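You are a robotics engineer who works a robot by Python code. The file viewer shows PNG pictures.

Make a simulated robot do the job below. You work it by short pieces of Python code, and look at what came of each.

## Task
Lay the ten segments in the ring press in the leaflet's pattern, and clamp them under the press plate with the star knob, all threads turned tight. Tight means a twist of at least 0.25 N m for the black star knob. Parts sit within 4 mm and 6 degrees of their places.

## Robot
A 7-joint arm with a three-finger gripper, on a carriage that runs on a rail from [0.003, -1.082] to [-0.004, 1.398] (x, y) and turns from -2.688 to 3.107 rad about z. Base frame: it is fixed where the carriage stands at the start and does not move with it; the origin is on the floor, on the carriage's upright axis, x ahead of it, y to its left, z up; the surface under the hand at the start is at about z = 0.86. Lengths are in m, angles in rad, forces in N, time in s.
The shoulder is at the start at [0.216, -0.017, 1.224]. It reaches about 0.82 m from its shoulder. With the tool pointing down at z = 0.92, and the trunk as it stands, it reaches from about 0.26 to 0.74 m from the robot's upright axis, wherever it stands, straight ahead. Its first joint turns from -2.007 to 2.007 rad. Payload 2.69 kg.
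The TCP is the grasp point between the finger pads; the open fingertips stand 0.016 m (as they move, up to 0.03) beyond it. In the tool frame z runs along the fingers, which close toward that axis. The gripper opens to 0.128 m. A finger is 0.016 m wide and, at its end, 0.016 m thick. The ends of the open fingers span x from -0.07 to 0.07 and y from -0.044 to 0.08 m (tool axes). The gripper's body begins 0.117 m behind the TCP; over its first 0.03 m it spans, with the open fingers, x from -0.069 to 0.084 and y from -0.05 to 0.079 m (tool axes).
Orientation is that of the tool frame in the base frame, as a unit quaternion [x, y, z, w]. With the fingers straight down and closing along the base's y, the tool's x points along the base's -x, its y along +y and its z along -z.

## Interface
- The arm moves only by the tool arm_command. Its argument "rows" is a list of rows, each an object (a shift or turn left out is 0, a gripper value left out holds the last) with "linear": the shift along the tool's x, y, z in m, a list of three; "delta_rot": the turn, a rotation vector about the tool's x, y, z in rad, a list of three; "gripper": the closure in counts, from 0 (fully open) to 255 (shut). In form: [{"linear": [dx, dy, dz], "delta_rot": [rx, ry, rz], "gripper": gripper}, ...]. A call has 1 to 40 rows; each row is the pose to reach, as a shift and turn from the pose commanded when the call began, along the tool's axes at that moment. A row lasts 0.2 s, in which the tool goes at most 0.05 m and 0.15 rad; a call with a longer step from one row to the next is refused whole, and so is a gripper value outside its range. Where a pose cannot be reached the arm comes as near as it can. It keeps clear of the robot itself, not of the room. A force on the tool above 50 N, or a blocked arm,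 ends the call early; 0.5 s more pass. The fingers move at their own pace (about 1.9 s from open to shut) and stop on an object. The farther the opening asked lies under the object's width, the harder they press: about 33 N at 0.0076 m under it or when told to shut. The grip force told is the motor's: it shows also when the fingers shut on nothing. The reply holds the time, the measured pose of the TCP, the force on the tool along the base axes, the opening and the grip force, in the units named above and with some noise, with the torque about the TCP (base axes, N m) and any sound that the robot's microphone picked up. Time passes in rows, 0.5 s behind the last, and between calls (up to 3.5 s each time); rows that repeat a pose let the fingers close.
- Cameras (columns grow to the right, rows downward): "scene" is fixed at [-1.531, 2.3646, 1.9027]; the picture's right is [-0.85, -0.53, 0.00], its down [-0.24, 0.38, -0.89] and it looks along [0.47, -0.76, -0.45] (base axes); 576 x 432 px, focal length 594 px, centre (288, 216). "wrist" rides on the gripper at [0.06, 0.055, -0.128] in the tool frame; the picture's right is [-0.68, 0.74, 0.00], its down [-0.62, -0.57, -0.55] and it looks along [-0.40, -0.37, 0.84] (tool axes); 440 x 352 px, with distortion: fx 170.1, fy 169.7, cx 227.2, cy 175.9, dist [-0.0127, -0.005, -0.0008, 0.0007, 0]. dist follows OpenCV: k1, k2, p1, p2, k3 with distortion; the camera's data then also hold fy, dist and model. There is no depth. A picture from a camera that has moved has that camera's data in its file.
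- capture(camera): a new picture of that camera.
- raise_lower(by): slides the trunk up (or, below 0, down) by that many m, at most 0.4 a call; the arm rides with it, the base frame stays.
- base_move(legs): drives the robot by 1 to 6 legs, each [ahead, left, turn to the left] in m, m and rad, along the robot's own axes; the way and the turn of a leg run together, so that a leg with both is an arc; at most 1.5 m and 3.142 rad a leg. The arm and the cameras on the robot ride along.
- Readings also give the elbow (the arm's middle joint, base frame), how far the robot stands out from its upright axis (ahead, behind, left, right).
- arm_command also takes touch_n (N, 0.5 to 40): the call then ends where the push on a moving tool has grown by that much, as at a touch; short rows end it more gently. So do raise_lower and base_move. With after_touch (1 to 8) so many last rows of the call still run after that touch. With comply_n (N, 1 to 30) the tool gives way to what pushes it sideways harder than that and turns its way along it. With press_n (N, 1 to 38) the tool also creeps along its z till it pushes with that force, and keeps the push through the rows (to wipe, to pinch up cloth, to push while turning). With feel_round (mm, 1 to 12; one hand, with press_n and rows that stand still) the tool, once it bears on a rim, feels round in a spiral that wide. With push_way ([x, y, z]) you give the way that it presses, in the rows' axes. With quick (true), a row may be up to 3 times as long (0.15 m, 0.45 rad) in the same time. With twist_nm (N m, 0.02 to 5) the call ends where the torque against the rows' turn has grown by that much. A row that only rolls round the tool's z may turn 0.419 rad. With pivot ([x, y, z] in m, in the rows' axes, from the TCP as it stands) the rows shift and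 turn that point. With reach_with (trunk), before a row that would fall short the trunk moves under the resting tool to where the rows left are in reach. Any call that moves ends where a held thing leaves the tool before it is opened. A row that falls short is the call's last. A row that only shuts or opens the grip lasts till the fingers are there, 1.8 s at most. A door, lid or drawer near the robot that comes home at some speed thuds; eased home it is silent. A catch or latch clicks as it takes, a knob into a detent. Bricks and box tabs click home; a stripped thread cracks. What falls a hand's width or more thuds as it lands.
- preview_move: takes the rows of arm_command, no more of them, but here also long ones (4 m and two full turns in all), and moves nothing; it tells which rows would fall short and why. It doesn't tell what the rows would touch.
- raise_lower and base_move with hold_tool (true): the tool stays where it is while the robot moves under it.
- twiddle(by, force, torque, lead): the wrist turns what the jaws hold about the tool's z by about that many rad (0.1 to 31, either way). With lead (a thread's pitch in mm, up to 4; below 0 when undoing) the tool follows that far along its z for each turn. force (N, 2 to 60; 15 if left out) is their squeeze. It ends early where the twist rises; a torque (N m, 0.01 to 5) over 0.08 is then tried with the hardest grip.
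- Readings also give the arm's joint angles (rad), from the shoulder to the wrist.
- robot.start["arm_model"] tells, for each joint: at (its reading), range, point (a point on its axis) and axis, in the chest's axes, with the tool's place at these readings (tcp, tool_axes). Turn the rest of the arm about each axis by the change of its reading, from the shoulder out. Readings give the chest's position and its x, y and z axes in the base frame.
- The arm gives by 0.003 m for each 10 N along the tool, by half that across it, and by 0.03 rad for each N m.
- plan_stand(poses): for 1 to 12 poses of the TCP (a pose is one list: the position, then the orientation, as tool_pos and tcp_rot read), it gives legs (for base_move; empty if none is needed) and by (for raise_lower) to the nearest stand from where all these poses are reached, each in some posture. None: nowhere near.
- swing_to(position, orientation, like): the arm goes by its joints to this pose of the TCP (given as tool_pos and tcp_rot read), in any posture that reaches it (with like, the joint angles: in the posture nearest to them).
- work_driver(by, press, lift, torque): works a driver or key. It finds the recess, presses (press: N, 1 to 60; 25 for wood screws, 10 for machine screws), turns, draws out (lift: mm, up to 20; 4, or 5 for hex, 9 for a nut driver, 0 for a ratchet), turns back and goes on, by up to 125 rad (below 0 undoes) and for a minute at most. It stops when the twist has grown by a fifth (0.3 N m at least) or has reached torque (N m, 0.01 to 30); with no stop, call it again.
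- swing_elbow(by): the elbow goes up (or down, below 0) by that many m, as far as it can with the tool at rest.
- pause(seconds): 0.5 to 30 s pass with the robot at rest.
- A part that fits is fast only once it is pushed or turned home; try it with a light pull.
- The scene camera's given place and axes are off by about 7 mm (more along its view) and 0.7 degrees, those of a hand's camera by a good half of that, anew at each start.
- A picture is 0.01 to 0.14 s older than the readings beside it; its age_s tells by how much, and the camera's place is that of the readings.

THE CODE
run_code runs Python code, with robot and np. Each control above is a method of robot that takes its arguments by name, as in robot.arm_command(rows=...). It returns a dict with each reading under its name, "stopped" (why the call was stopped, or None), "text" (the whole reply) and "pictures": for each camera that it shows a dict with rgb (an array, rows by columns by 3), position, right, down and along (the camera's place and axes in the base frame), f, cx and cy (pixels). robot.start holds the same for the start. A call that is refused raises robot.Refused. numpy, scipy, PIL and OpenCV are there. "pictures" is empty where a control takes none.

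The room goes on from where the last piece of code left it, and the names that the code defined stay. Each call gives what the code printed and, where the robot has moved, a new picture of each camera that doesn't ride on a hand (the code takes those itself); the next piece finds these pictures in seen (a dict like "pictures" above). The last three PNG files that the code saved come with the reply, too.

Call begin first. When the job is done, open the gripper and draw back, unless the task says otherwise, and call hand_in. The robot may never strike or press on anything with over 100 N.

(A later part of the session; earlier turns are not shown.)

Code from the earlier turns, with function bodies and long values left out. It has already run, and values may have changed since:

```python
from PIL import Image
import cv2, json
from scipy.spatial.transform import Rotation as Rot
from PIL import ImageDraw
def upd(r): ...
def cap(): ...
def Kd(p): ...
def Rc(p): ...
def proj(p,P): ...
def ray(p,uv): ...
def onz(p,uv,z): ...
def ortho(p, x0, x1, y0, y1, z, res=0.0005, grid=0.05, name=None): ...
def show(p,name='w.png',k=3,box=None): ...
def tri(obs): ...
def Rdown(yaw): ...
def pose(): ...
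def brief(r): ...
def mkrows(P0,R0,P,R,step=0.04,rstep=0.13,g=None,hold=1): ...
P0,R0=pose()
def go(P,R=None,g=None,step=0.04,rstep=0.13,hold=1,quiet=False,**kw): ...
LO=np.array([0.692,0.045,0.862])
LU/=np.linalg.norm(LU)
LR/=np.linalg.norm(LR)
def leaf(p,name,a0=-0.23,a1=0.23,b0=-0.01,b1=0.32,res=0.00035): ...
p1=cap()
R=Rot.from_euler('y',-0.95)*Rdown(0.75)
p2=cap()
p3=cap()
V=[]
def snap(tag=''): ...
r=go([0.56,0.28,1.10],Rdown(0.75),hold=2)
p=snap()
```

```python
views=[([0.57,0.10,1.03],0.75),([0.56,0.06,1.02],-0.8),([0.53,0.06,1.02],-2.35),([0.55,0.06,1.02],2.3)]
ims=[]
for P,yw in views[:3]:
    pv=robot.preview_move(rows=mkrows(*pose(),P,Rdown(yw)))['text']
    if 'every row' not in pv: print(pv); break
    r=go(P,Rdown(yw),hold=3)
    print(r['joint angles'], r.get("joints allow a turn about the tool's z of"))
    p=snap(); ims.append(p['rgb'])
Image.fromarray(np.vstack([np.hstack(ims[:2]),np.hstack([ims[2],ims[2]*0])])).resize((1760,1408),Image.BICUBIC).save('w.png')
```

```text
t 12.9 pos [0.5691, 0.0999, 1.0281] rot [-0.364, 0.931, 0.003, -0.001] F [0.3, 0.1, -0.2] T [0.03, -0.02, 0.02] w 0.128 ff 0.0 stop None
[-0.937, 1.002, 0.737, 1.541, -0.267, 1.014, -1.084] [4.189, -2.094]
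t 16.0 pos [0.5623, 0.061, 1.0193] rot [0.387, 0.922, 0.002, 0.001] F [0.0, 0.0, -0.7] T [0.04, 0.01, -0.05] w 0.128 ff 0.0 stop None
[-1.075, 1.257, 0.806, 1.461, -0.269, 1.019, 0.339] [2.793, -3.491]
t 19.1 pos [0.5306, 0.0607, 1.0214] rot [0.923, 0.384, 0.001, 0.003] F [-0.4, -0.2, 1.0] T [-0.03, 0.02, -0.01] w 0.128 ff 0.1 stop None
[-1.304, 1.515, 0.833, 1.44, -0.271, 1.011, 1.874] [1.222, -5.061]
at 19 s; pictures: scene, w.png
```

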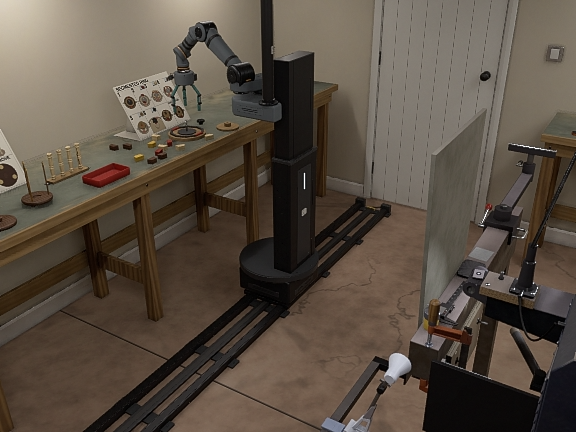

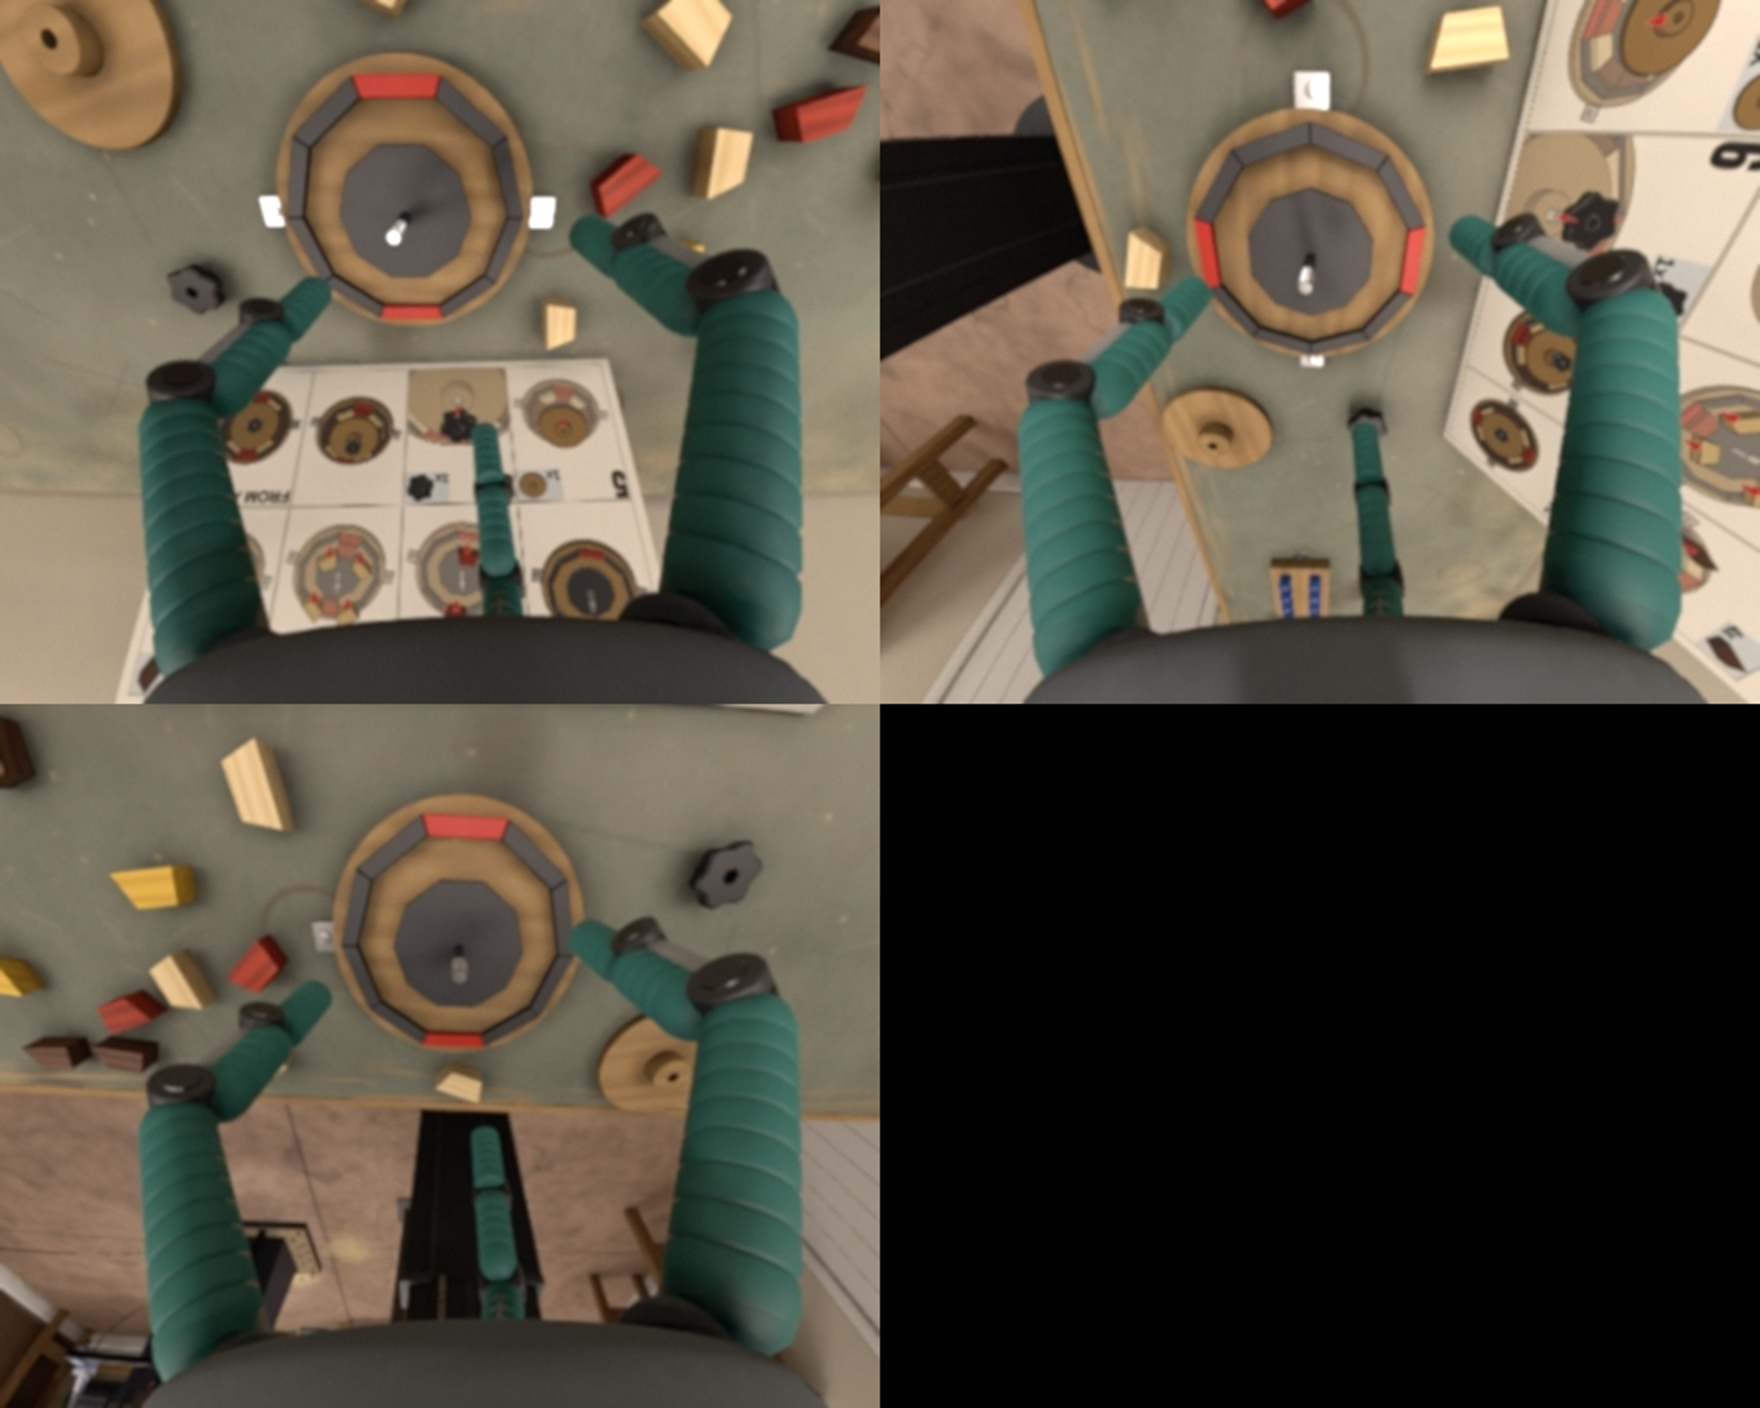

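```python
def path_ok(P,R):
    pv=robot.preview_move(rows=mkrows(*pose(),P,R))['text']
    if 'every row' not in pv: print(pv); return False
    return True
views=[([0.545,0.06,0.99],Rdown(-3.2)),([0.50,0.10,1.10],Rdown(-1.6)),([0.545,0.06,0.99],Rdown(0.0)),([0.55,0.04,1.02],Rdown(2.2)),([0.50,0.06,1.04],Rot.from_euler('y',-0.45)*Rdown(0.75))]
ims=[]
for P,R in views:
    if not path_ok(P,R): break
    r=go(P,R,hold=3)
    print(r['joint angles'], r.get("joints allow a turn about the tool's z of"))
    p=snap(); ims.append(p['rgb'])
while len(ims)<6: ims.append(ims[0]*0)
Image.fromarray(np.vstack([np.hstack(ims[:3]),np.hstack(ims[3:])])).resize((1980,1056),Image.BICUBIC).save('w.png')
```

```text
t 21.2 pos [0.5429, 0.0586, 0.9884] rot [1.0, -0.029, -0.002, 0.0] F [0.6, 0.0, -0.3] T [-0.01, -0.01, 0.01] w 0.128 ff 0.0 stop None
[-1.295, 1.501, 0.944, 1.347, -0.269, 0.997, 2.731] [0.349, -5.934]
t 24.5 pos [0.5005, 0.1001, 1.1009] rot [0.716, 0.698, 0.001, 0.001] F [0.2, -0.4, 0.5] T [0.02, 0.02, 0.01] w 0.128 ff 0.0 stop None
[-1.264, 1.389, 0.553, 1.595, -0.318, 1.162, 1.155] [1.92, -4.189]
t 27.9 pos [0.545, 0.061, 0.9902] rot [0.001, 1.0, 0.001, -0.002] F [-0.1, -0.2, -0.6] T [0.0, -0.02, -0.01] w 0.128 ff 0.0 stop None
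[-1.08, 1.269, 0.843, 1.576, -0.22, 0.843, -0.408] [3.491, -2.793]
t 32.0 pos [0.5488, 0.038, 1.0189] rot [0.891, -0.454, 0.0, -0.002] F [0.5, -0.6, -0.4] T [-0.01, -0.02, -0.03] w 0.128 ff 0.1 stop None
[-0.864, 1.07, 0.723, 1.709, -0.215, 0.826, -2.621] [5.76, -0.524]
t 35.2 pos [0.4992, 0.0607, 1.0407] rot [-0.356, 0.907, -0.083, 0.208] F [0.3, 0.3, 0.0] T [-0.01, -0.03, 0.01] w 0.128 ff 0.0 stop None
[-1.571, 1.862, 0.592, 2.047, 1.026, 0.161, -2.115] [6.283, -1.396]
at 35 s; pictures: scene, w.png
```

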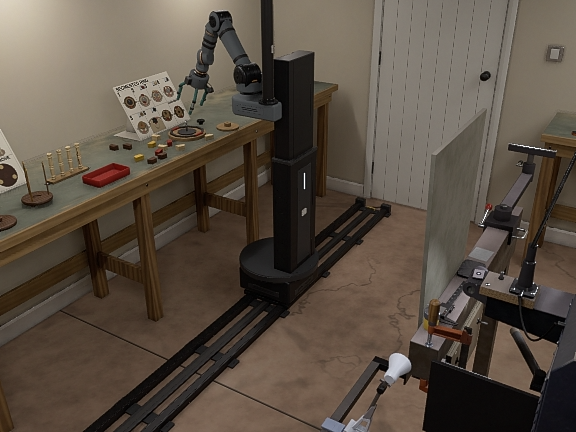

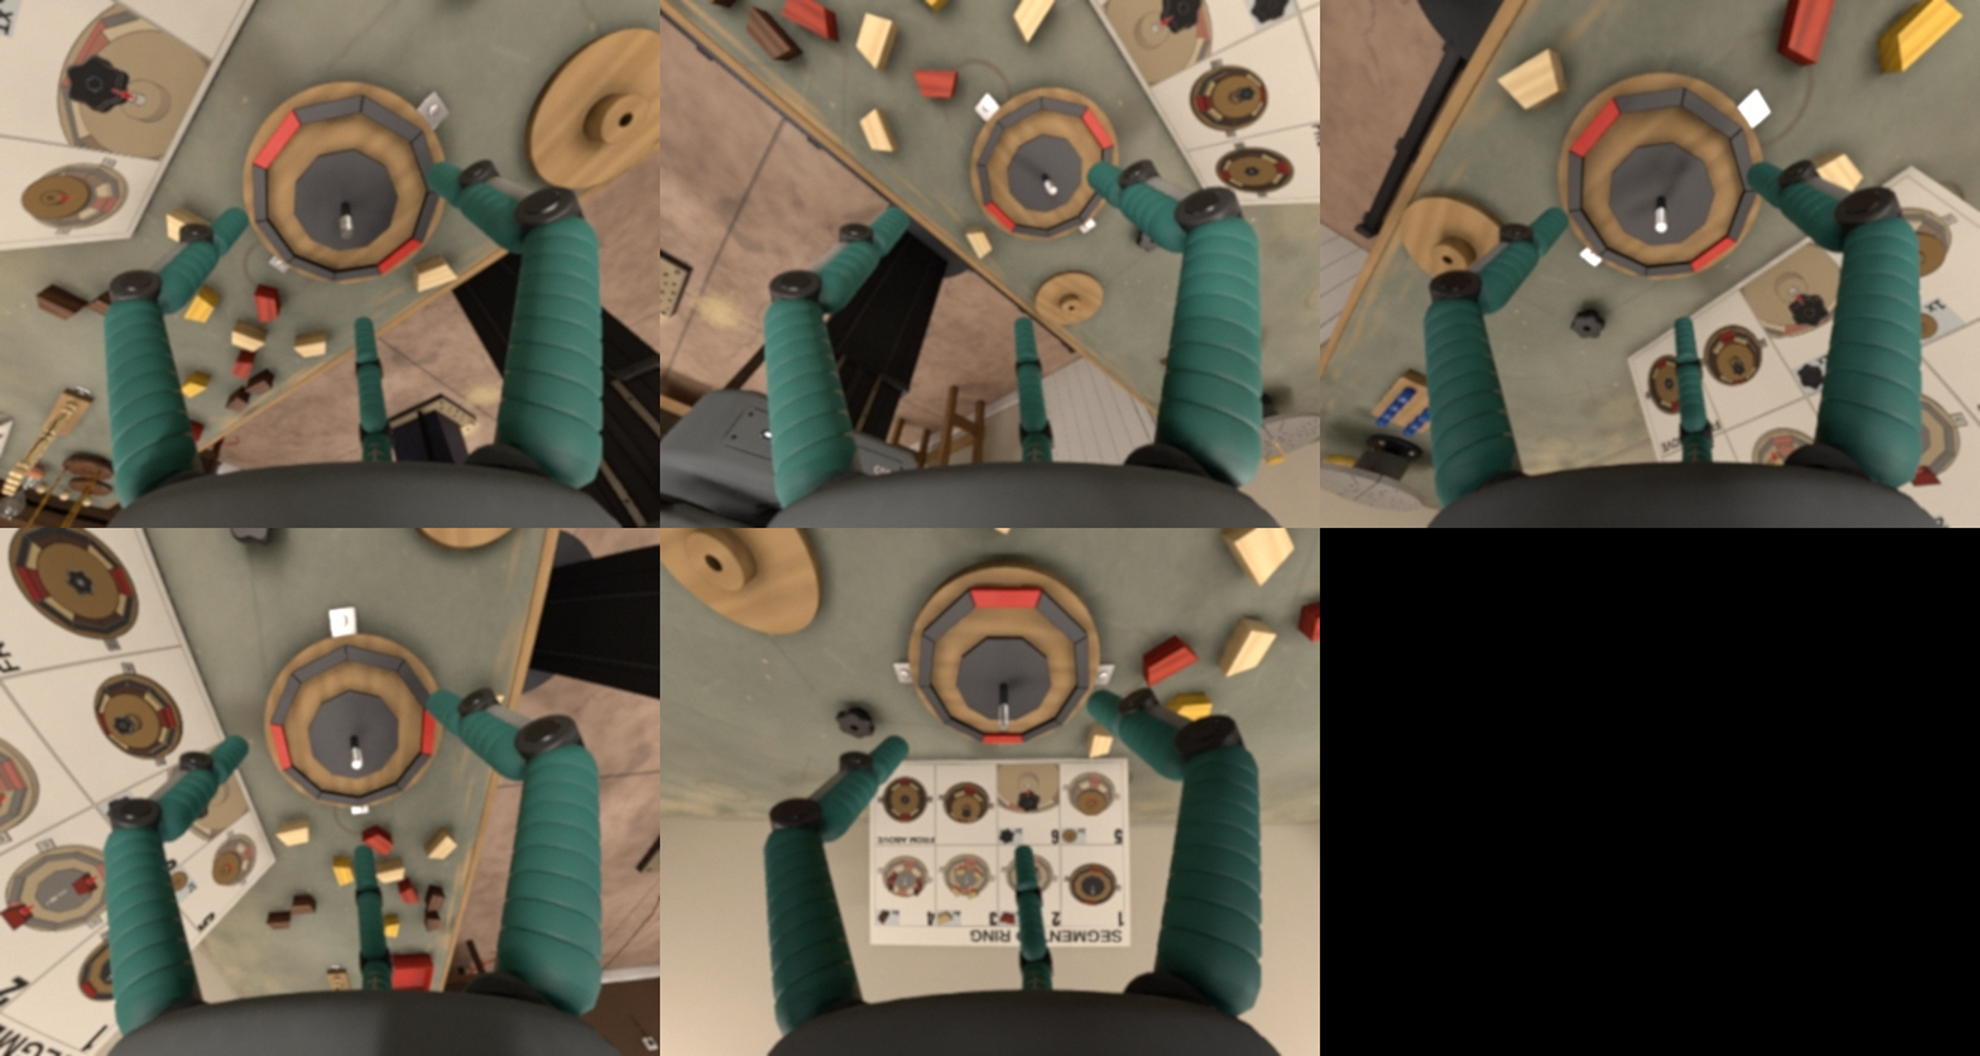

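```python
from scipy.optimize import least_squares
from scipy.ndimage import map_coordinates, gaussian_filter1d
def corr(p,c):
    q=dict(p); M=Rc(p)
    q['position']=np.array(p['position'])+M.T@c[:3]
    M2=Rot.from_rotvec(c[3:6]).as_matrix()@M
    q['right'],q['down'],q['along']=M2
    return q
def fingermask(p):
    a=p['rgb'].astype(float)
    m=(a[...,1]>a[...,0]*1.25+5)
    return cv2.dilate(m.astype(np.uint8),np.ones((13,13),np.uint8))>0
names=['cx','cy','th','zb','zin','ain','zf','a1','a2']
x0=np.array([0.544,0.061,0.0,0.875,0.878,0.049,0.885,0.075,0.087, 0,0,0,0,0,0.])
def press_pts(x,cam):
    cx,cy,th,zb,zin,ain,zf,a1,a2=x[:9]
    out=[];dirs=[];kinds=[]
    for k in range(10):
        a=th+k*np.pi/5; n=np.array([np.cos(a),np.sin(a),0]); t=np.array([-n[1],n[0],0])
        for kind,(ap,sg,zt) in enumerate([(ain,1,zin),(a1,-1,zf),(a2,1,zf)]):
            c=np.array([cx,cy,0])+n*ap
            vis=((cam-c)@n)*sg>0
            z=zb if vis else zt
            for s in (-0.6,-0.2,0.2,0.6):
                out.append(c+t*s*ap*np.tan(np.pi/10)+[0,0,z]); dirs.append(np.r_[t,n*sg]); kinds.append((k,kind))
    return np.array(out),np.array(dirs),np.array(kinds)
def edge_find(img,uv,nrm,L=4.0):
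    s=np.arange(-L-2,L+2.01,0.25)
    tg=np.array([-nrm[1],nrm[0]])
    pr=0
    for o in(-1,0,1):
        P=uv+s[:,None]*nrm+o*tg
        pr=pr+map_coordinates(img,[P[:,1],P[:,0]],order=1,mode='nearest')/3
    g=gaussian_filter1d(pr,2.5,order=1)*4
    g2=g.copy(); g2[np.abs(s)>L]=-1e9
    i=int(np.argmax(g2))
    if abs(s[i])>=L-0.01: return None,0
    d=(g[i-1]-g[i+1])/(2*(g[i-1]-2*g[i]+g[i+1])+1e-12)
    return uv+nrm*(s[i]+d*0.25),g[i]
def imnormal(q,P,D):
    uv=proj(q,P); tt=proj(q,P+D[:,:3]*0.001)-uv; nn=proj(q,P+D[:,3:]*0.001)-uv
    tt/=np.linalg.norm(tt,axis=1,keepdims=True)+1e-12
    N=np.c_[-tt[:,1],tt[:,0]]; N*=np.sign((N*nn).sum(1))[:,None]
    return uv,N
def measure(x,L):
    obs=[]
    for p in V:
        q=corr(p,x[9:]); P,D,Kk=press_pts(x,q['position']); uv,N=imnormal(q,P,D)
        a=p['rgb'].astype(float); w=a[...,0]+a[...,1]-2*a[...,2]; w=w/2; gi=a[...,1]; fm=fingermask(p)
        idx=[];E=[]
        for i in range(len(P)):
            u,v=uv[i]
            if not(6<u<434 and 6<v<290) or fm[int(v),int(u)]: continue
            red=Kk[i,0] in(0,5) and Kk[i,1]>0
            e,g=edge_find(gi if red else w,uv[i],N[i],L)
            if e is not None and g>4: idx.append(i);E.append(e)
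        obs.append((np.array(idx),np.array(E),N[idx]))
    return obs
def res(x,obs,split=False):
    out=[]
    for p,(idx,E,N) in zip(V,obs):
        q=corr(p,x[9:]); P,_,_=press_pts(x,p['position'])
        out.append(((proj(q,P[idx])-E)*N).sum(1))
    if split: return out
    return np.concatenate(out+[x[9:12]/0.004*0.3,x[12:15]/0.007*0.3])
x=x0.copy()
for L in (5,4,3,2.5,2):
    obs=measure(x,L)
    s=least_squares(res,x,args=(obs,),loss='soft_l1',f_scale=0.4,x_scale=0.001); x=s.x
    print(L,np.round(x,4),[(len(o),round(float(np.sqrt((o**2).mean())),2)) for o in res(x,obs,True)])
cov=np.linalg.inv(s.jac.T@s.jac)*0.3**2; print(np.round(np.sqrt(np.diag(cov)),5))
XP=x.copy(); CC=x[9:].copy()
def overlay(p,pts,box,k=6,col=(0,255,255)):
    a=p['rgb'][box[1]:box[3],box[0]:box[2]]
    I=Image.fromarray(a).resize((a.shape[1]*k,a.shape[0]*k),Image.BICUBIC);D=ImageDraw.Draw(I)
    for u,v in pts:
        u=(u-box[0]+0.5)*k;v=(v-box[1]+0.5)*k; D.ellipse([u-1.5,v-1.5,u+1.5,v+1.5],fill=col)
    return I
Is=[]
for i in (4,6,7,8):
    q=corr(V[i],CC); Is.append(np.array(overlay(V[i],proj(q,press_pts(x,q['position'])[0]),(150,30,310,190),5)))
Image.fromarray(np.vstack([np.hstack(Is[:2]),np.hstack(Is[2:])])).save('w.png')
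```

```text
5 [ 5.396e-01  6.060e-02 -1.600e-03  8.817e-01  8.854e-01  4.940e-02
  8.858e-01  7.570e-02  8.860e-02 -4.500e-03  1.800e-03 -1.020e-02
 -4.900e-03 -7.000e-03 -3.000e-04] [(116, 1.09), (118, 0.94), (118, 0.3), (81, 0.4), (77, 0.42), (87, 0.53), (114, 0.59), (110, 0.33), (118, 0.73)]
4 [ 5.396e-01  6.070e-02  8.000e-04  8.817e-01  8.851e-01  4.960e-02
  8.855e-01  7.570e-02  8.870e-02 -4.900e-03  2.200e-03 -1.030e-02
 -6.400e-03 -8.300e-03 -7.000e-04] [(110, 0.46), (118, 0.93), (118, 0.31), (117, 0.36), (114, 0.36), (105, 0.36), (116, 0.59), (116, 0.33), (118, 0.74)]
3 [ 5.396e-01  6.070e-02  9.000e-04  8.818e-01  8.852e-01  4.960e-02
  8.858e-01  7.570e-02  8.870e-02 -4.900e-03  2.400e-03 -1.040e-02
 -6.700e-03 -8.400e-03 -6.000e-04] [(110, 0.48), (118, 0.93), (118, 0.31), (117, 0.36), (114, 0.36), (105, 0.35), (116, 0.58), (116, 0.33), (116, 0.4)]
2.5 [ 5.396e-01  6.070e-02  1.000e-03  8.818e-01  8.853e-01  4.960e-02
  8.858e-01  7.570e-02  8.870e-02 -4.900e-03  2.400e-03 -1.040e-02
 -6.700e-03 -8.400e-03 -6.000e-04] [(110, 0.48), (118, 0.93), (118, 0.31), (117, 0.36), (114, 0.36), (105, 0.35), (116, 0.58), (116, 0.33), (118, 0.4)]
2 [ 5.396e-01  6.070e-02  1.000e-03  8.818e-01  8.852e-01  4.960e-02
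  8.858e-01  7.570e-02  8.870e-02 -4.800e-03  2.400e-03 -1.040e-02
 -6.700e-03 -8.300e-03 -5.000e-04] [(109, 0.42), (118, 0.93), (118, 0.31), (117, 0.36), (114, 0.36), (105, 0.35), (116, 0.58), (116, 0.33), (118, 0.4)]
[3.00e-05 3.00e-05 2.02e-03 2.20e-04 2.60e-04 6.00e-05 2.50e-04 7.00e-05
 8.00e-05 2.00e-04 2.50e-04 2.40e-04 7.70e-04 6.10e-04 4.90e-04]
at 35 s; pictures: w.png
```

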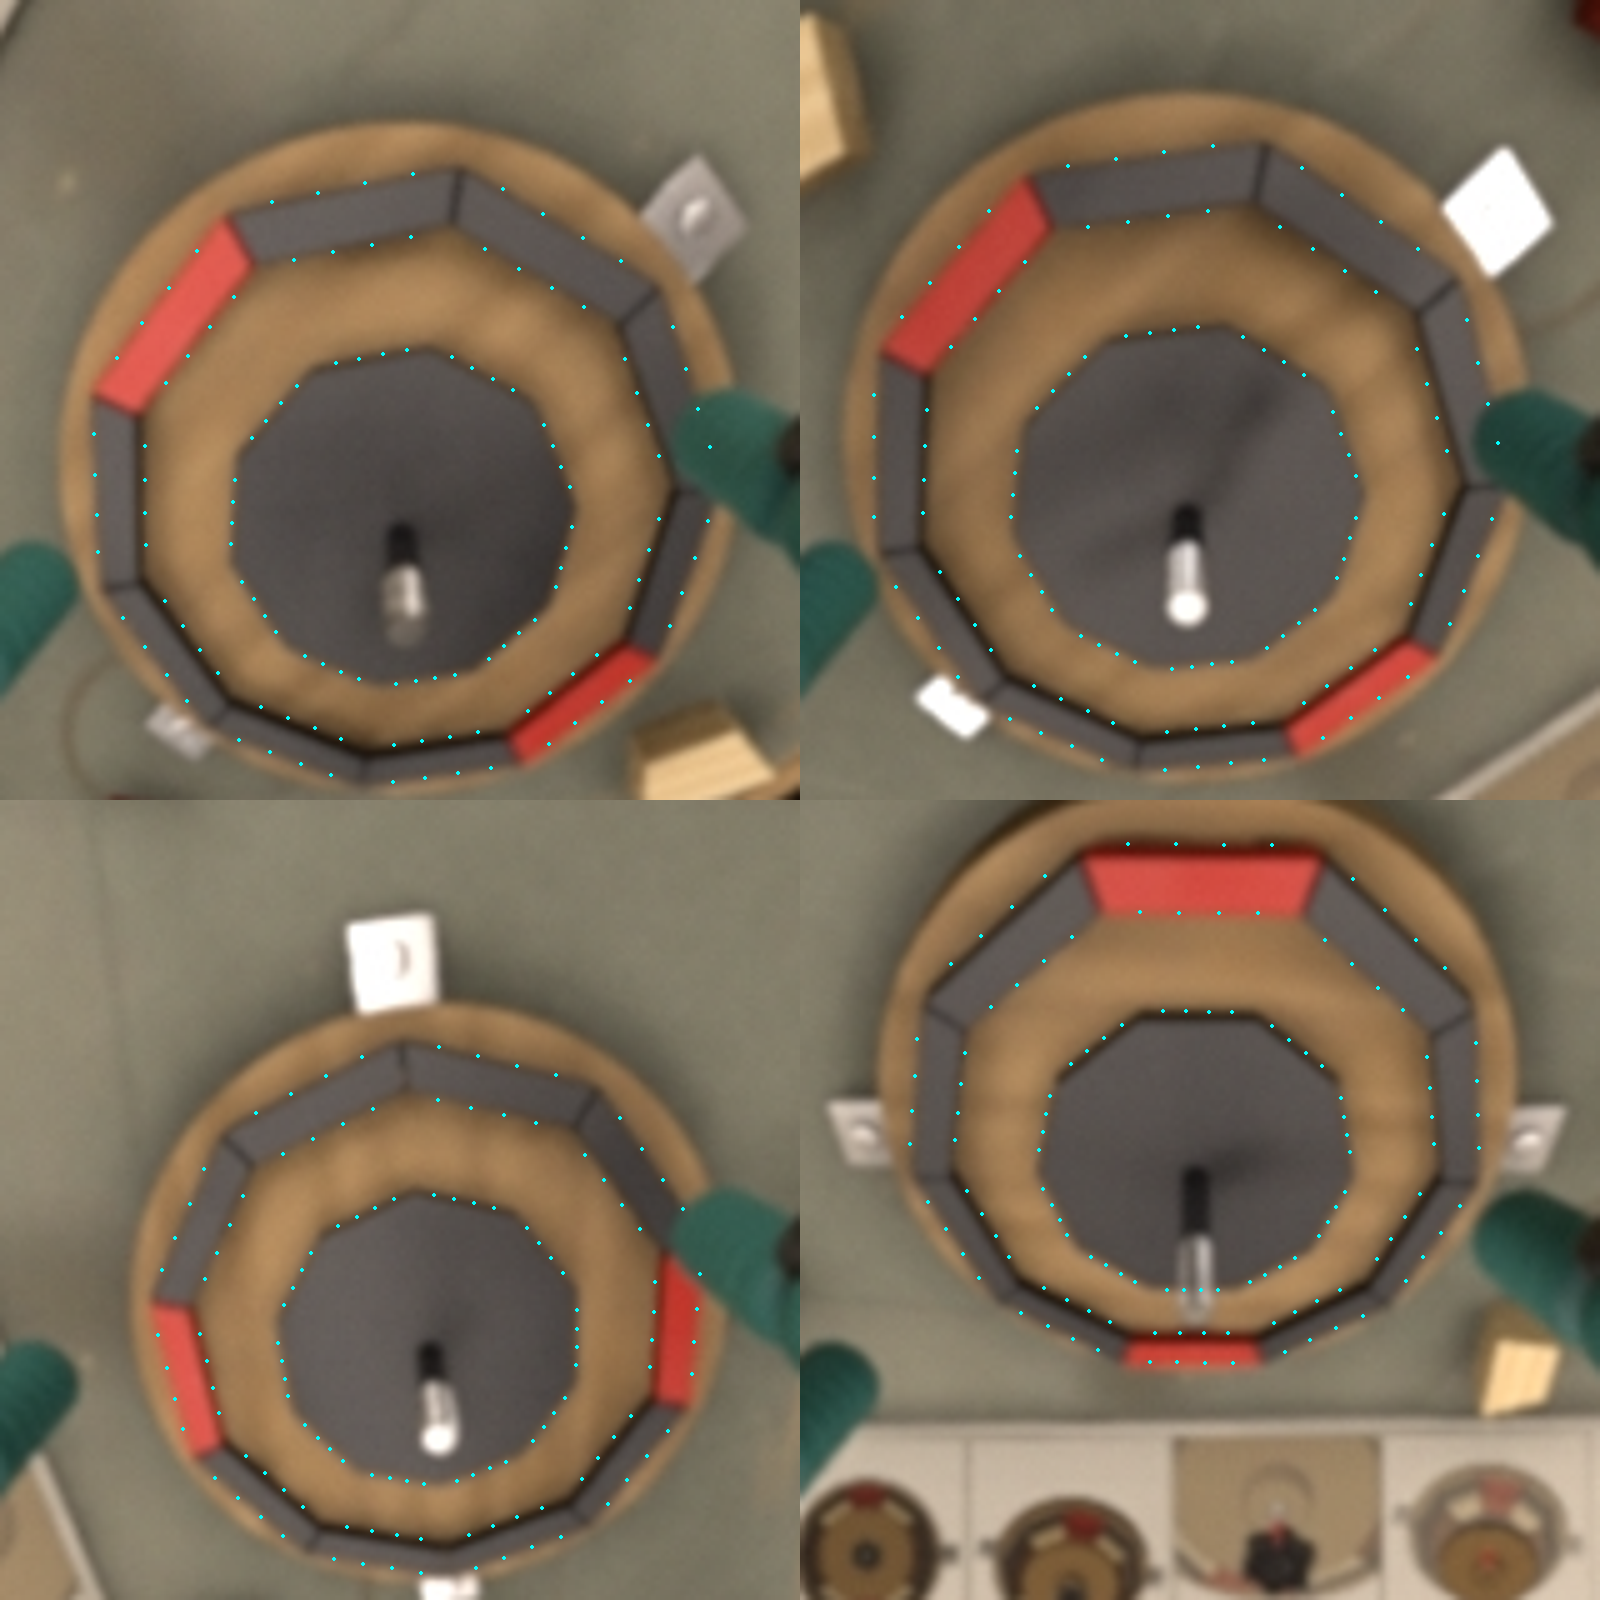

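```python
r=go([0.545,0.10,1.03],Rdown(0.75),hold=3)
ps=[cap() for i in range(5)]
for q in ps: print(q['position'],q['right'],q['along'],q['age_s'])
for i in range(4):
    r=upd(robot.pause(seconds=0.5)); brief(r)
print(r['text'])
def grip(g,n=2):
    r=upd(robot.arm_command(rows=[{'gripper':g}]*n)); return r
ims=[];GW=[]
for g in (100,150,180,200,255):
    r=grip(g); print(g,r['grip_width'],r['finger_force'],r['tool_pos']); p=cap(); ims.append(p['rgb']); GW.append((g,r['grip_width'],p))
ims.append(ps[0]['rgb'])
Image.fromarray(np.vstack([np.hstack(ims[:3]),np.hstack(ims[3:])])).resize((1980,1056),Image.BICUBIC).save('w.png')
```

```text
t 37.3 pos [0.5473, 0.1002, 1.0296] rot [-0.367, 0.93, -0.001, -0.002] F [0.6, 0.0, 0.3] T [0.0, 0.0, -0.04] w 0.128 ff 0.0 stop None
[0.4652 0.1019 1.1594] [-0.0113  0.9999 -0.0028] [ 0.5466  0.0038 -0.8373] 0.09
[0.4652 0.1019 1.1594] [-0.0113  0.9999 -0.0028] [ 0.5466  0.0038 -0.8373] 0.09
[0.4652 0.1019 1.1594] [-0.0113  0.9999 -0.0028] [ 0.5466  0.0038 -0.8373] 0.09
[0.4652 0.1019 1.1594] [-0.0113  0.9999 -0.0028] [ 0.5466  0.0038 -0.8373] 0.09
[0.4652 0.1019 1.1594] [-0.0113  0.9999 -0.0028] [ 0.5466  0.0038 -0.8373] 0.09
t 37.8 pos [0.5469, 0.1003, 1.0297] rot [-0.367, 0.93, -0.001, -0.001] F [0.4, -0.5, -0.1] T [-0.01, -0.04, 0.01] w 0.128 ff 0.1 stop None
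t 38.4 pos [0.5468, 0.1003, 1.0298] rot [-0.367, 0.93, -0.001, -0.001] F [0.4, 0.5, -0.4] T [0.0, 0.01, 0.02] w 0.128 ff 0.2 stop None
t 38.9 pos [0.5467, 0.1006, 1.03] rot [-0.367, 0.93, -0.001, -0.001] F [0.2, 0.1, -0.5] T [0.04, -0.02, -0.01] w 0.128 ff 0.1 stop None
t 39.4 pos [0.5467, 0.1007, 1.03] rot [-0.367, 0.93, -0.001, -0.001] F [-0.2, -0.7, 0.5] T [0.03, 0.01, 0.0] w 0.128 ff 0.1 stop None
t: 39.4
tool_pos: [0.5467, 0.1007, 1.03]
tcp_rot: [-0.367, 0.93, -0.001, -0.001]
wrist_force: [-0.2, -0.7, 0.5]
mean force: [0.12, 0.02, -0.05]
torque: [0.03, 0.01, 0.0]
grip_width: 0.128
finger_force: 0.1
joint angles: [-0.642, 0.623, 0.613, 1.887, -0.197, 0.75, -0.925]
elbow: [0.3787, 0.0963, 1.4734]
trunk travel left (down, up): [-0.878, 0.112]
robot x, y, heading: [-0.0006, -0.0027, 0.004]
stands out: [0.634, 0.219, 1.609, 1.292]
chest position: [-0.0003, -0.0005, 1.261]
chest axes: [[1.0, 0.0, 0.0], [0.0, 1.0, 0.0], [0.0, 0.0, 1.0]]
100 0.078 0.1 [0.5467, 0.1007, 1.03]
150 0.0527 0.1 [0.5467, 0.1006, 1.03]
180 0.038 0.1 [0.5467, 0.1006, 1.03]
200 0.028 0.0 [0.5467, 0.1006, 1.03]
255 0.0024 28.4 [0.5467, 0.1006, 1.03]
at 44 s; pictures: scene, w.png
```

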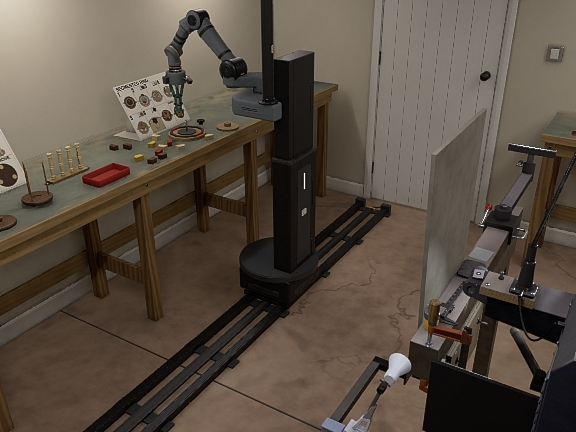

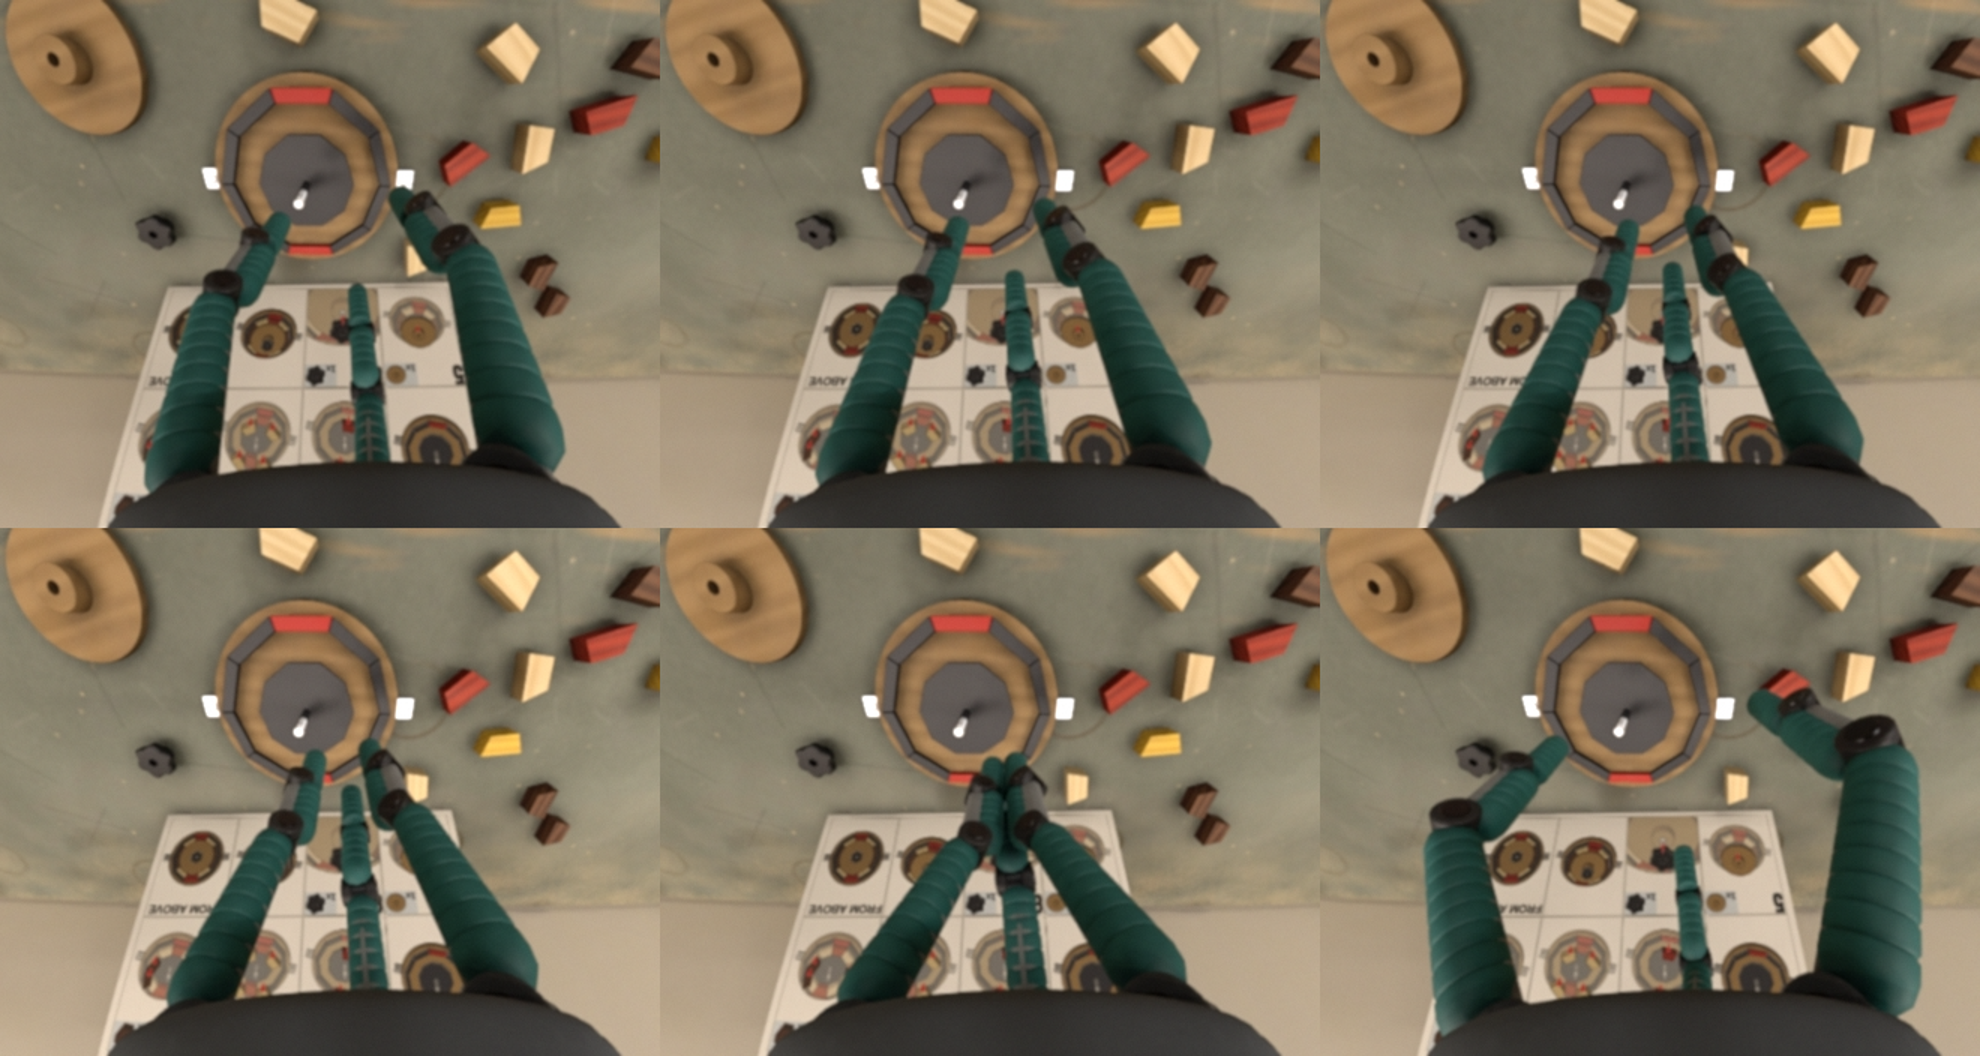

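```python
pn=ps[0]; 
# nominal camera in tool frame
def cam_in_tool(p,P,R):
    q=dict(p); q['position']=R.inv().apply(p['position']-P)
    M=Rc(p)@R.as_matrix(); q['right'],q['down'],q['along']=M; return q
L_=[cam_in_tool(v,*v['tool']) for v in V]
CT=dict(L_[0]); CT['position']=np.mean([l['position'] for l in L_],0)
for k in('right','down','along'): CT[k]=np.mean([l[k] for l in L_],0)
print(CT['position'],Rc(CT),np.std([l['position'] for l in L_],0))
FA=[np.pi/2,-np.pi/6,-5*np.pi/6]
def finger_sil(cam,w,tip,rad=0.008,ln=0.016):
    P=[];Nn=[];F=[]
    for j,a in enumerate(FA):
        c=np.array([np.cos(a)*(w/2+0.008),np.sin(a)*(w/2+0.008),tip-rad])
        v=c-cam; d=np.linalg.norm(v); v/=d
        e1=np.array([0,0,1.])-v*v[2]; e1/=np.linalg.norm(e1); e2=np.cross(v,e1)
        sa=rad/d; ca=np.sqrt(1-sa*sa)
        for t in np.linspace(-1.3,1.3,7):
            n=(np.cos(t)*e1+np.sin(t)*e2)*ca-v*sa
            P.append(c+rad*n);Nn.append(np.r_[np.cross(n,v),n]);F.append(j)
        h=(c-cam)*[1,1,0]; dh=np.linalg.norm(h); h/=dh; s2=rad/dh
        for sg in(-1,1):
            n=sg*np.array([-h[1],h[0],0])*np.sqrt(1-s2*s2)-h*s2
            for z in(0.002,0.007,0.012):
                P.append(c+rad*n-[0,0,z]);Nn.append(np.r_[0,0,1,n]);F.append(j)
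    return np.array(P),np.array(Nn),np.array(F)
FV=[(0.128,ps[0]['rgb'],0),(0.128,V[0]['rgb'],0),(0.128,V[3]['rgb'],0),(0.128,p1['rgb'],0)]+[(w,p['rgb'],i+1) for i,(g,w,p) in enumerate(GW[:4])]
def fmeasure(c,tips,L):
    o=[]
    q=corr(CT,c)
    for w,rgb,ti in FV:
        P,D,F=finger_sil(q['position'],w,tips[ti]); uv,N=imnormal(q,P,D)
        a=rgb.astype(float); im=a[...,0]-0.8*a[...,1]
        idx=[];E=[]
        for i in range(len(P)):
            e,g=edge_find(im,uv[i],N[i],L)
            if e is not None and g>3: idx.append(i);E.append(e)
        o.append((np.array(idx),np.array(E),N[idx]))
    return o
def fres(c,tips,o,rad=0.008):
    q=corr(CT,c); out=[]
    for (w,rgb,ti),(idx,E,N) in zip(FV,o):
        P,D,F=finger_sil(q['position'],w,tips[ti],rad); out.append(((proj(q,P[idx])-E)*N).sum(1))
    return out
tips=np.array([0.016,0.025,0.028,0.029,0.029])
for c in (CC,CC*0):
    Is=[]
    for j in (0,6):
        w,rgb,ti=FV[j]; q=corr(CT,c)
        Is.append(np.array(overlay({'rgb':rgb},proj(q,finger_sil(q['position'],w,tips[ti])[0]),(130,90,330,260),4,(255,0,255))))
    Image.fromarray(np.hstack(Is)).save('a.png' if c is CC else 'b.png')
```

```text
[ 0.05915783  0.05466077 -0.12908047] [[-6.76773711e-01  7.36191101e-01  8.27691508e-05]
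 [-6.15730933e-01 -5.65974150e-01 -5.48223202e-01]
 [-4.03550197e-01 -3.71074014e-01  8.36332060e-01]] [0.00135289 0.0007274  0.00089869]
at 44 s; pictures: a.png, b.png
```

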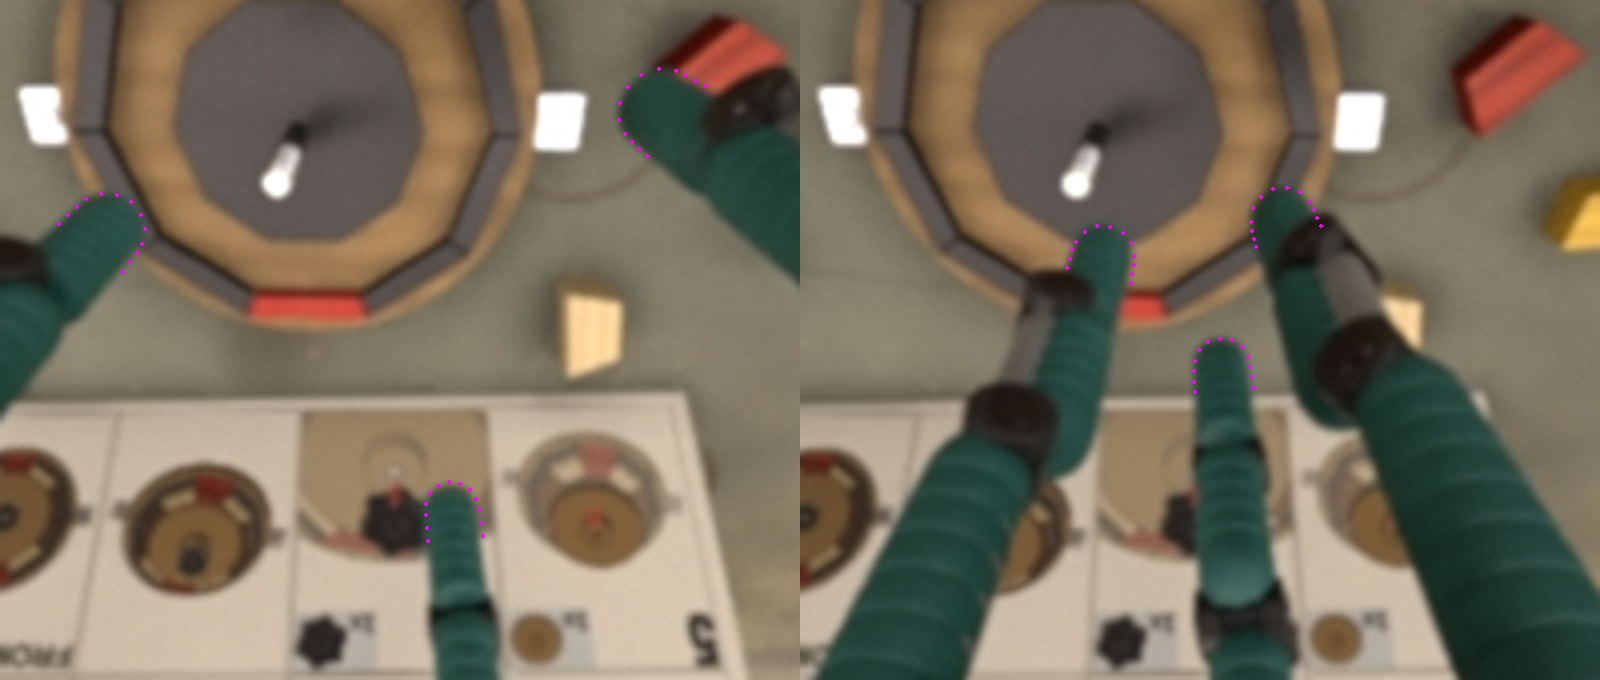

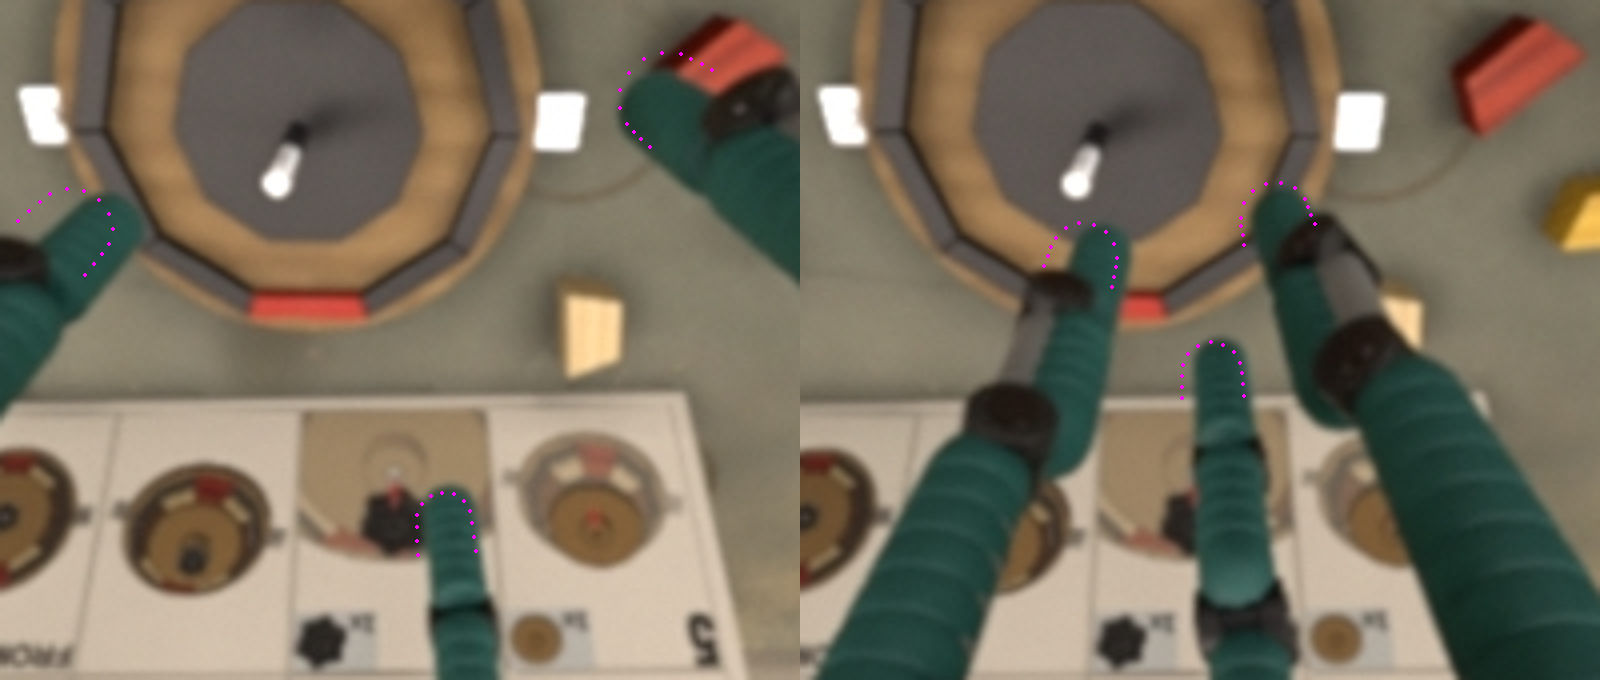

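```python
for l in L_: print(np.round(l['position'],4), np.round(Rot.from_matrix(Rc(l).T@Rc(CT)).as_rotvec(),4))
for i in range(3):
    r=upd(robot.pause(seconds=0.5)); p=cap(); l=cam_in_tool(p,*pose()); print('rest',r['tool_pos'],p['position'],np.round(l['position'],4), np.round(Rot.from_matrix(Rc(l).T@Rc(CT)).as_rotvec(),4))
r=robot.capture(camera='wrist'); print(r.keys())
```

```text
[ 0.0574  0.0562 -0.1283] [-0.0023 -0.002   0.0011]
[ 0.0586  0.0544 -0.1298] [ 0.0012  0.0006 -0.0016]
[ 0.0607  0.0545 -0.1295] [ 0.0005 -0.0024 -0.0013]
[ 0.0586  0.0542 -0.1279] [ 0.0021  0.003  -0.0002]
[ 0.0595  0.0541 -0.1301] [-0.0006  0.0001 -0.0001]
[ 0.0616  0.0538 -0.13  ] [ 0.0013  0.0002 -0.0005]
[ 0.0602  0.0554 -0.1277] [-0.0001 -0.0023  0.0014]
[ 0.0578  0.0542 -0.1298] [-0.0032  0.0027  0.0008]
[ 0.0579  0.0552 -0.1285] [0.0012 0.0003 0.0005]
rest [0.5467, 0.1006, 1.03] [0.4662 0.1004 1.1588] [ 0.0593  0.0547 -0.1287] [-0.0011  0.0005 -0.0011]
rest [0.5467, 0.1006, 1.03] [0.4662 0.1004 1.1588] [ 0.0593  0.0547 -0.1287] [-0.0011  0.0005 -0.0011]
rest [0.5467, 0.1006, 1.03] [0.4662 0.1004 1.1588] [ 0.0593  0.0547 -0.1287] [-0.0011  0.0005 -0.0011]
dict_keys(['stopped', 'text', 'taken', 'pictures'])
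at 46 s; pictures: scene
```

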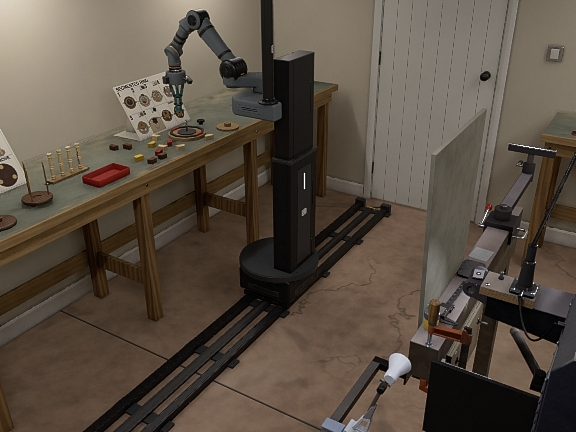

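```python
def press_obs(q,x,L=3,skip=None):
    P,D,Kk=press_pts(x,q['position']); uv,N=imnormal(q,P,D)
    a=q['rgb'].astype(float); w=(a[...,0]+a[...,1]-2*a[...,2])/2; gi=a[...,1]; fm=fingermask(q)
    idx=[];E=[]
    for i in range(len(P)):
        u,v=uv[i]
        if not(6<u<434 and 6<v<290) or fm[int(v),int(u)]: continue
        if skip is not None and skip(P[i],Kk[i],uv[i]): continue
        red=Kk[i,0] in(0,5) and Kk[i,1]>0
        e,g=edge_find(gi if red else w,uv[i],N[i],L)
        if e is not None and g>4: idx.append(i);E.append(e)
    return P[idx],np.array(E),N[idx]
def view_shift(q,x,skip=None):
    d=np.zeros(3)
    for L in(3,2):
        q2=dict(q); q2['position']=q['position']+d
        P,E,N=press_obs(q2,x,L,skip)
        s=least_squares(lambda d:((proj(q,P-d)-E)*N).sum(1),d,loss='soft_l1',f_scale=0.4,x_scale=0.001); d=s.x
    return d,np.sqrt((s.fun**2).mean()),len(P)
CT['position']=np.array([0.06,0.055,-0.128])
def cam_from_tool(p,P,R):
    q=dict(p); q['position']=P+R.apply(CT['position']); q['right'],q['down'],q['along']=Rc(CT)@R.as_matrix().T; return q
for v in V:
    a=view_shift(corr(v,CC),XP); b=view_shift(corr(cam_from_tool(v,*v['tool']),CC),XP)
    print('cam',np.round(a[0]*1000,1),round(a[1],2),' tool',np.round(b[0]*1000,1),round(b[1],2))
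for v in [ps[0],ps[1],GW[0][2],GW[1][2],p]:
    a=view_shift(corr(v,CC),XP); print(v['position'],np.round(a[0]*1000,1),round(a[1],2),np.round(v['position']+a[0],4))
```

```text
cam [0.1 1.4 2.7] 0.32  tool [1.  4.9 2. ] 0.32
cam [-0.6  1.8 -0.8] 0.23  tool [1.1 2.  1.1] 0.23
cam [-0.1  0.5  0.1] 0.21  tool [-0.5  0.   1.8] 0.21
cam [ 0.1 -0.4  0.1] 0.29  tool [-1.3  0.2 -0.1] 0.29
cam [-0.2  0.2 -1. ] 0.32  tool [-0.6  0.9  1.1] 0.32
cam [ 0.6 -0.4 -0.1] 0.24  tool [-0.9  1.3  1.9] 0.24
cam [-0.5 -1.  -0.1] 0.22  tool [-0.2 -0.6 -0.2] 0.23
cam [0.4 0.4 0. ] 0.21  tool [-0.5  1.6  1.2] 0.2
cam [-0.2 -0.5  0.3] 0.33  tool [0.9 0.7 1.6] 0.33
[0.4652 0.1019 1.1594] [ 0.3 -0.8 -0.4] 0.27 [0.4655 0.1011 1.159 ]
[0.4652 0.1019 1.1594] [ 0.4 -0.7 -0.4] 0.28 [0.4656 0.1012 1.159 ]
[0.4662 0.1004 1.1588] [-0.7  1.   0.3] 0.34 [0.4655 0.1014 1.1591]
[0.4662 0.1004 1.1588] [-0.6  0.9  0.2] 0.33 [0.4656 0.1013 1.159 ]
[0.4662 0.1004 1.1588] [-0.6  0.9  0.2] 0.34 [0.4656 0.1013 1.159 ]
at 46 s; pictures: none, as the robot has not moved
```

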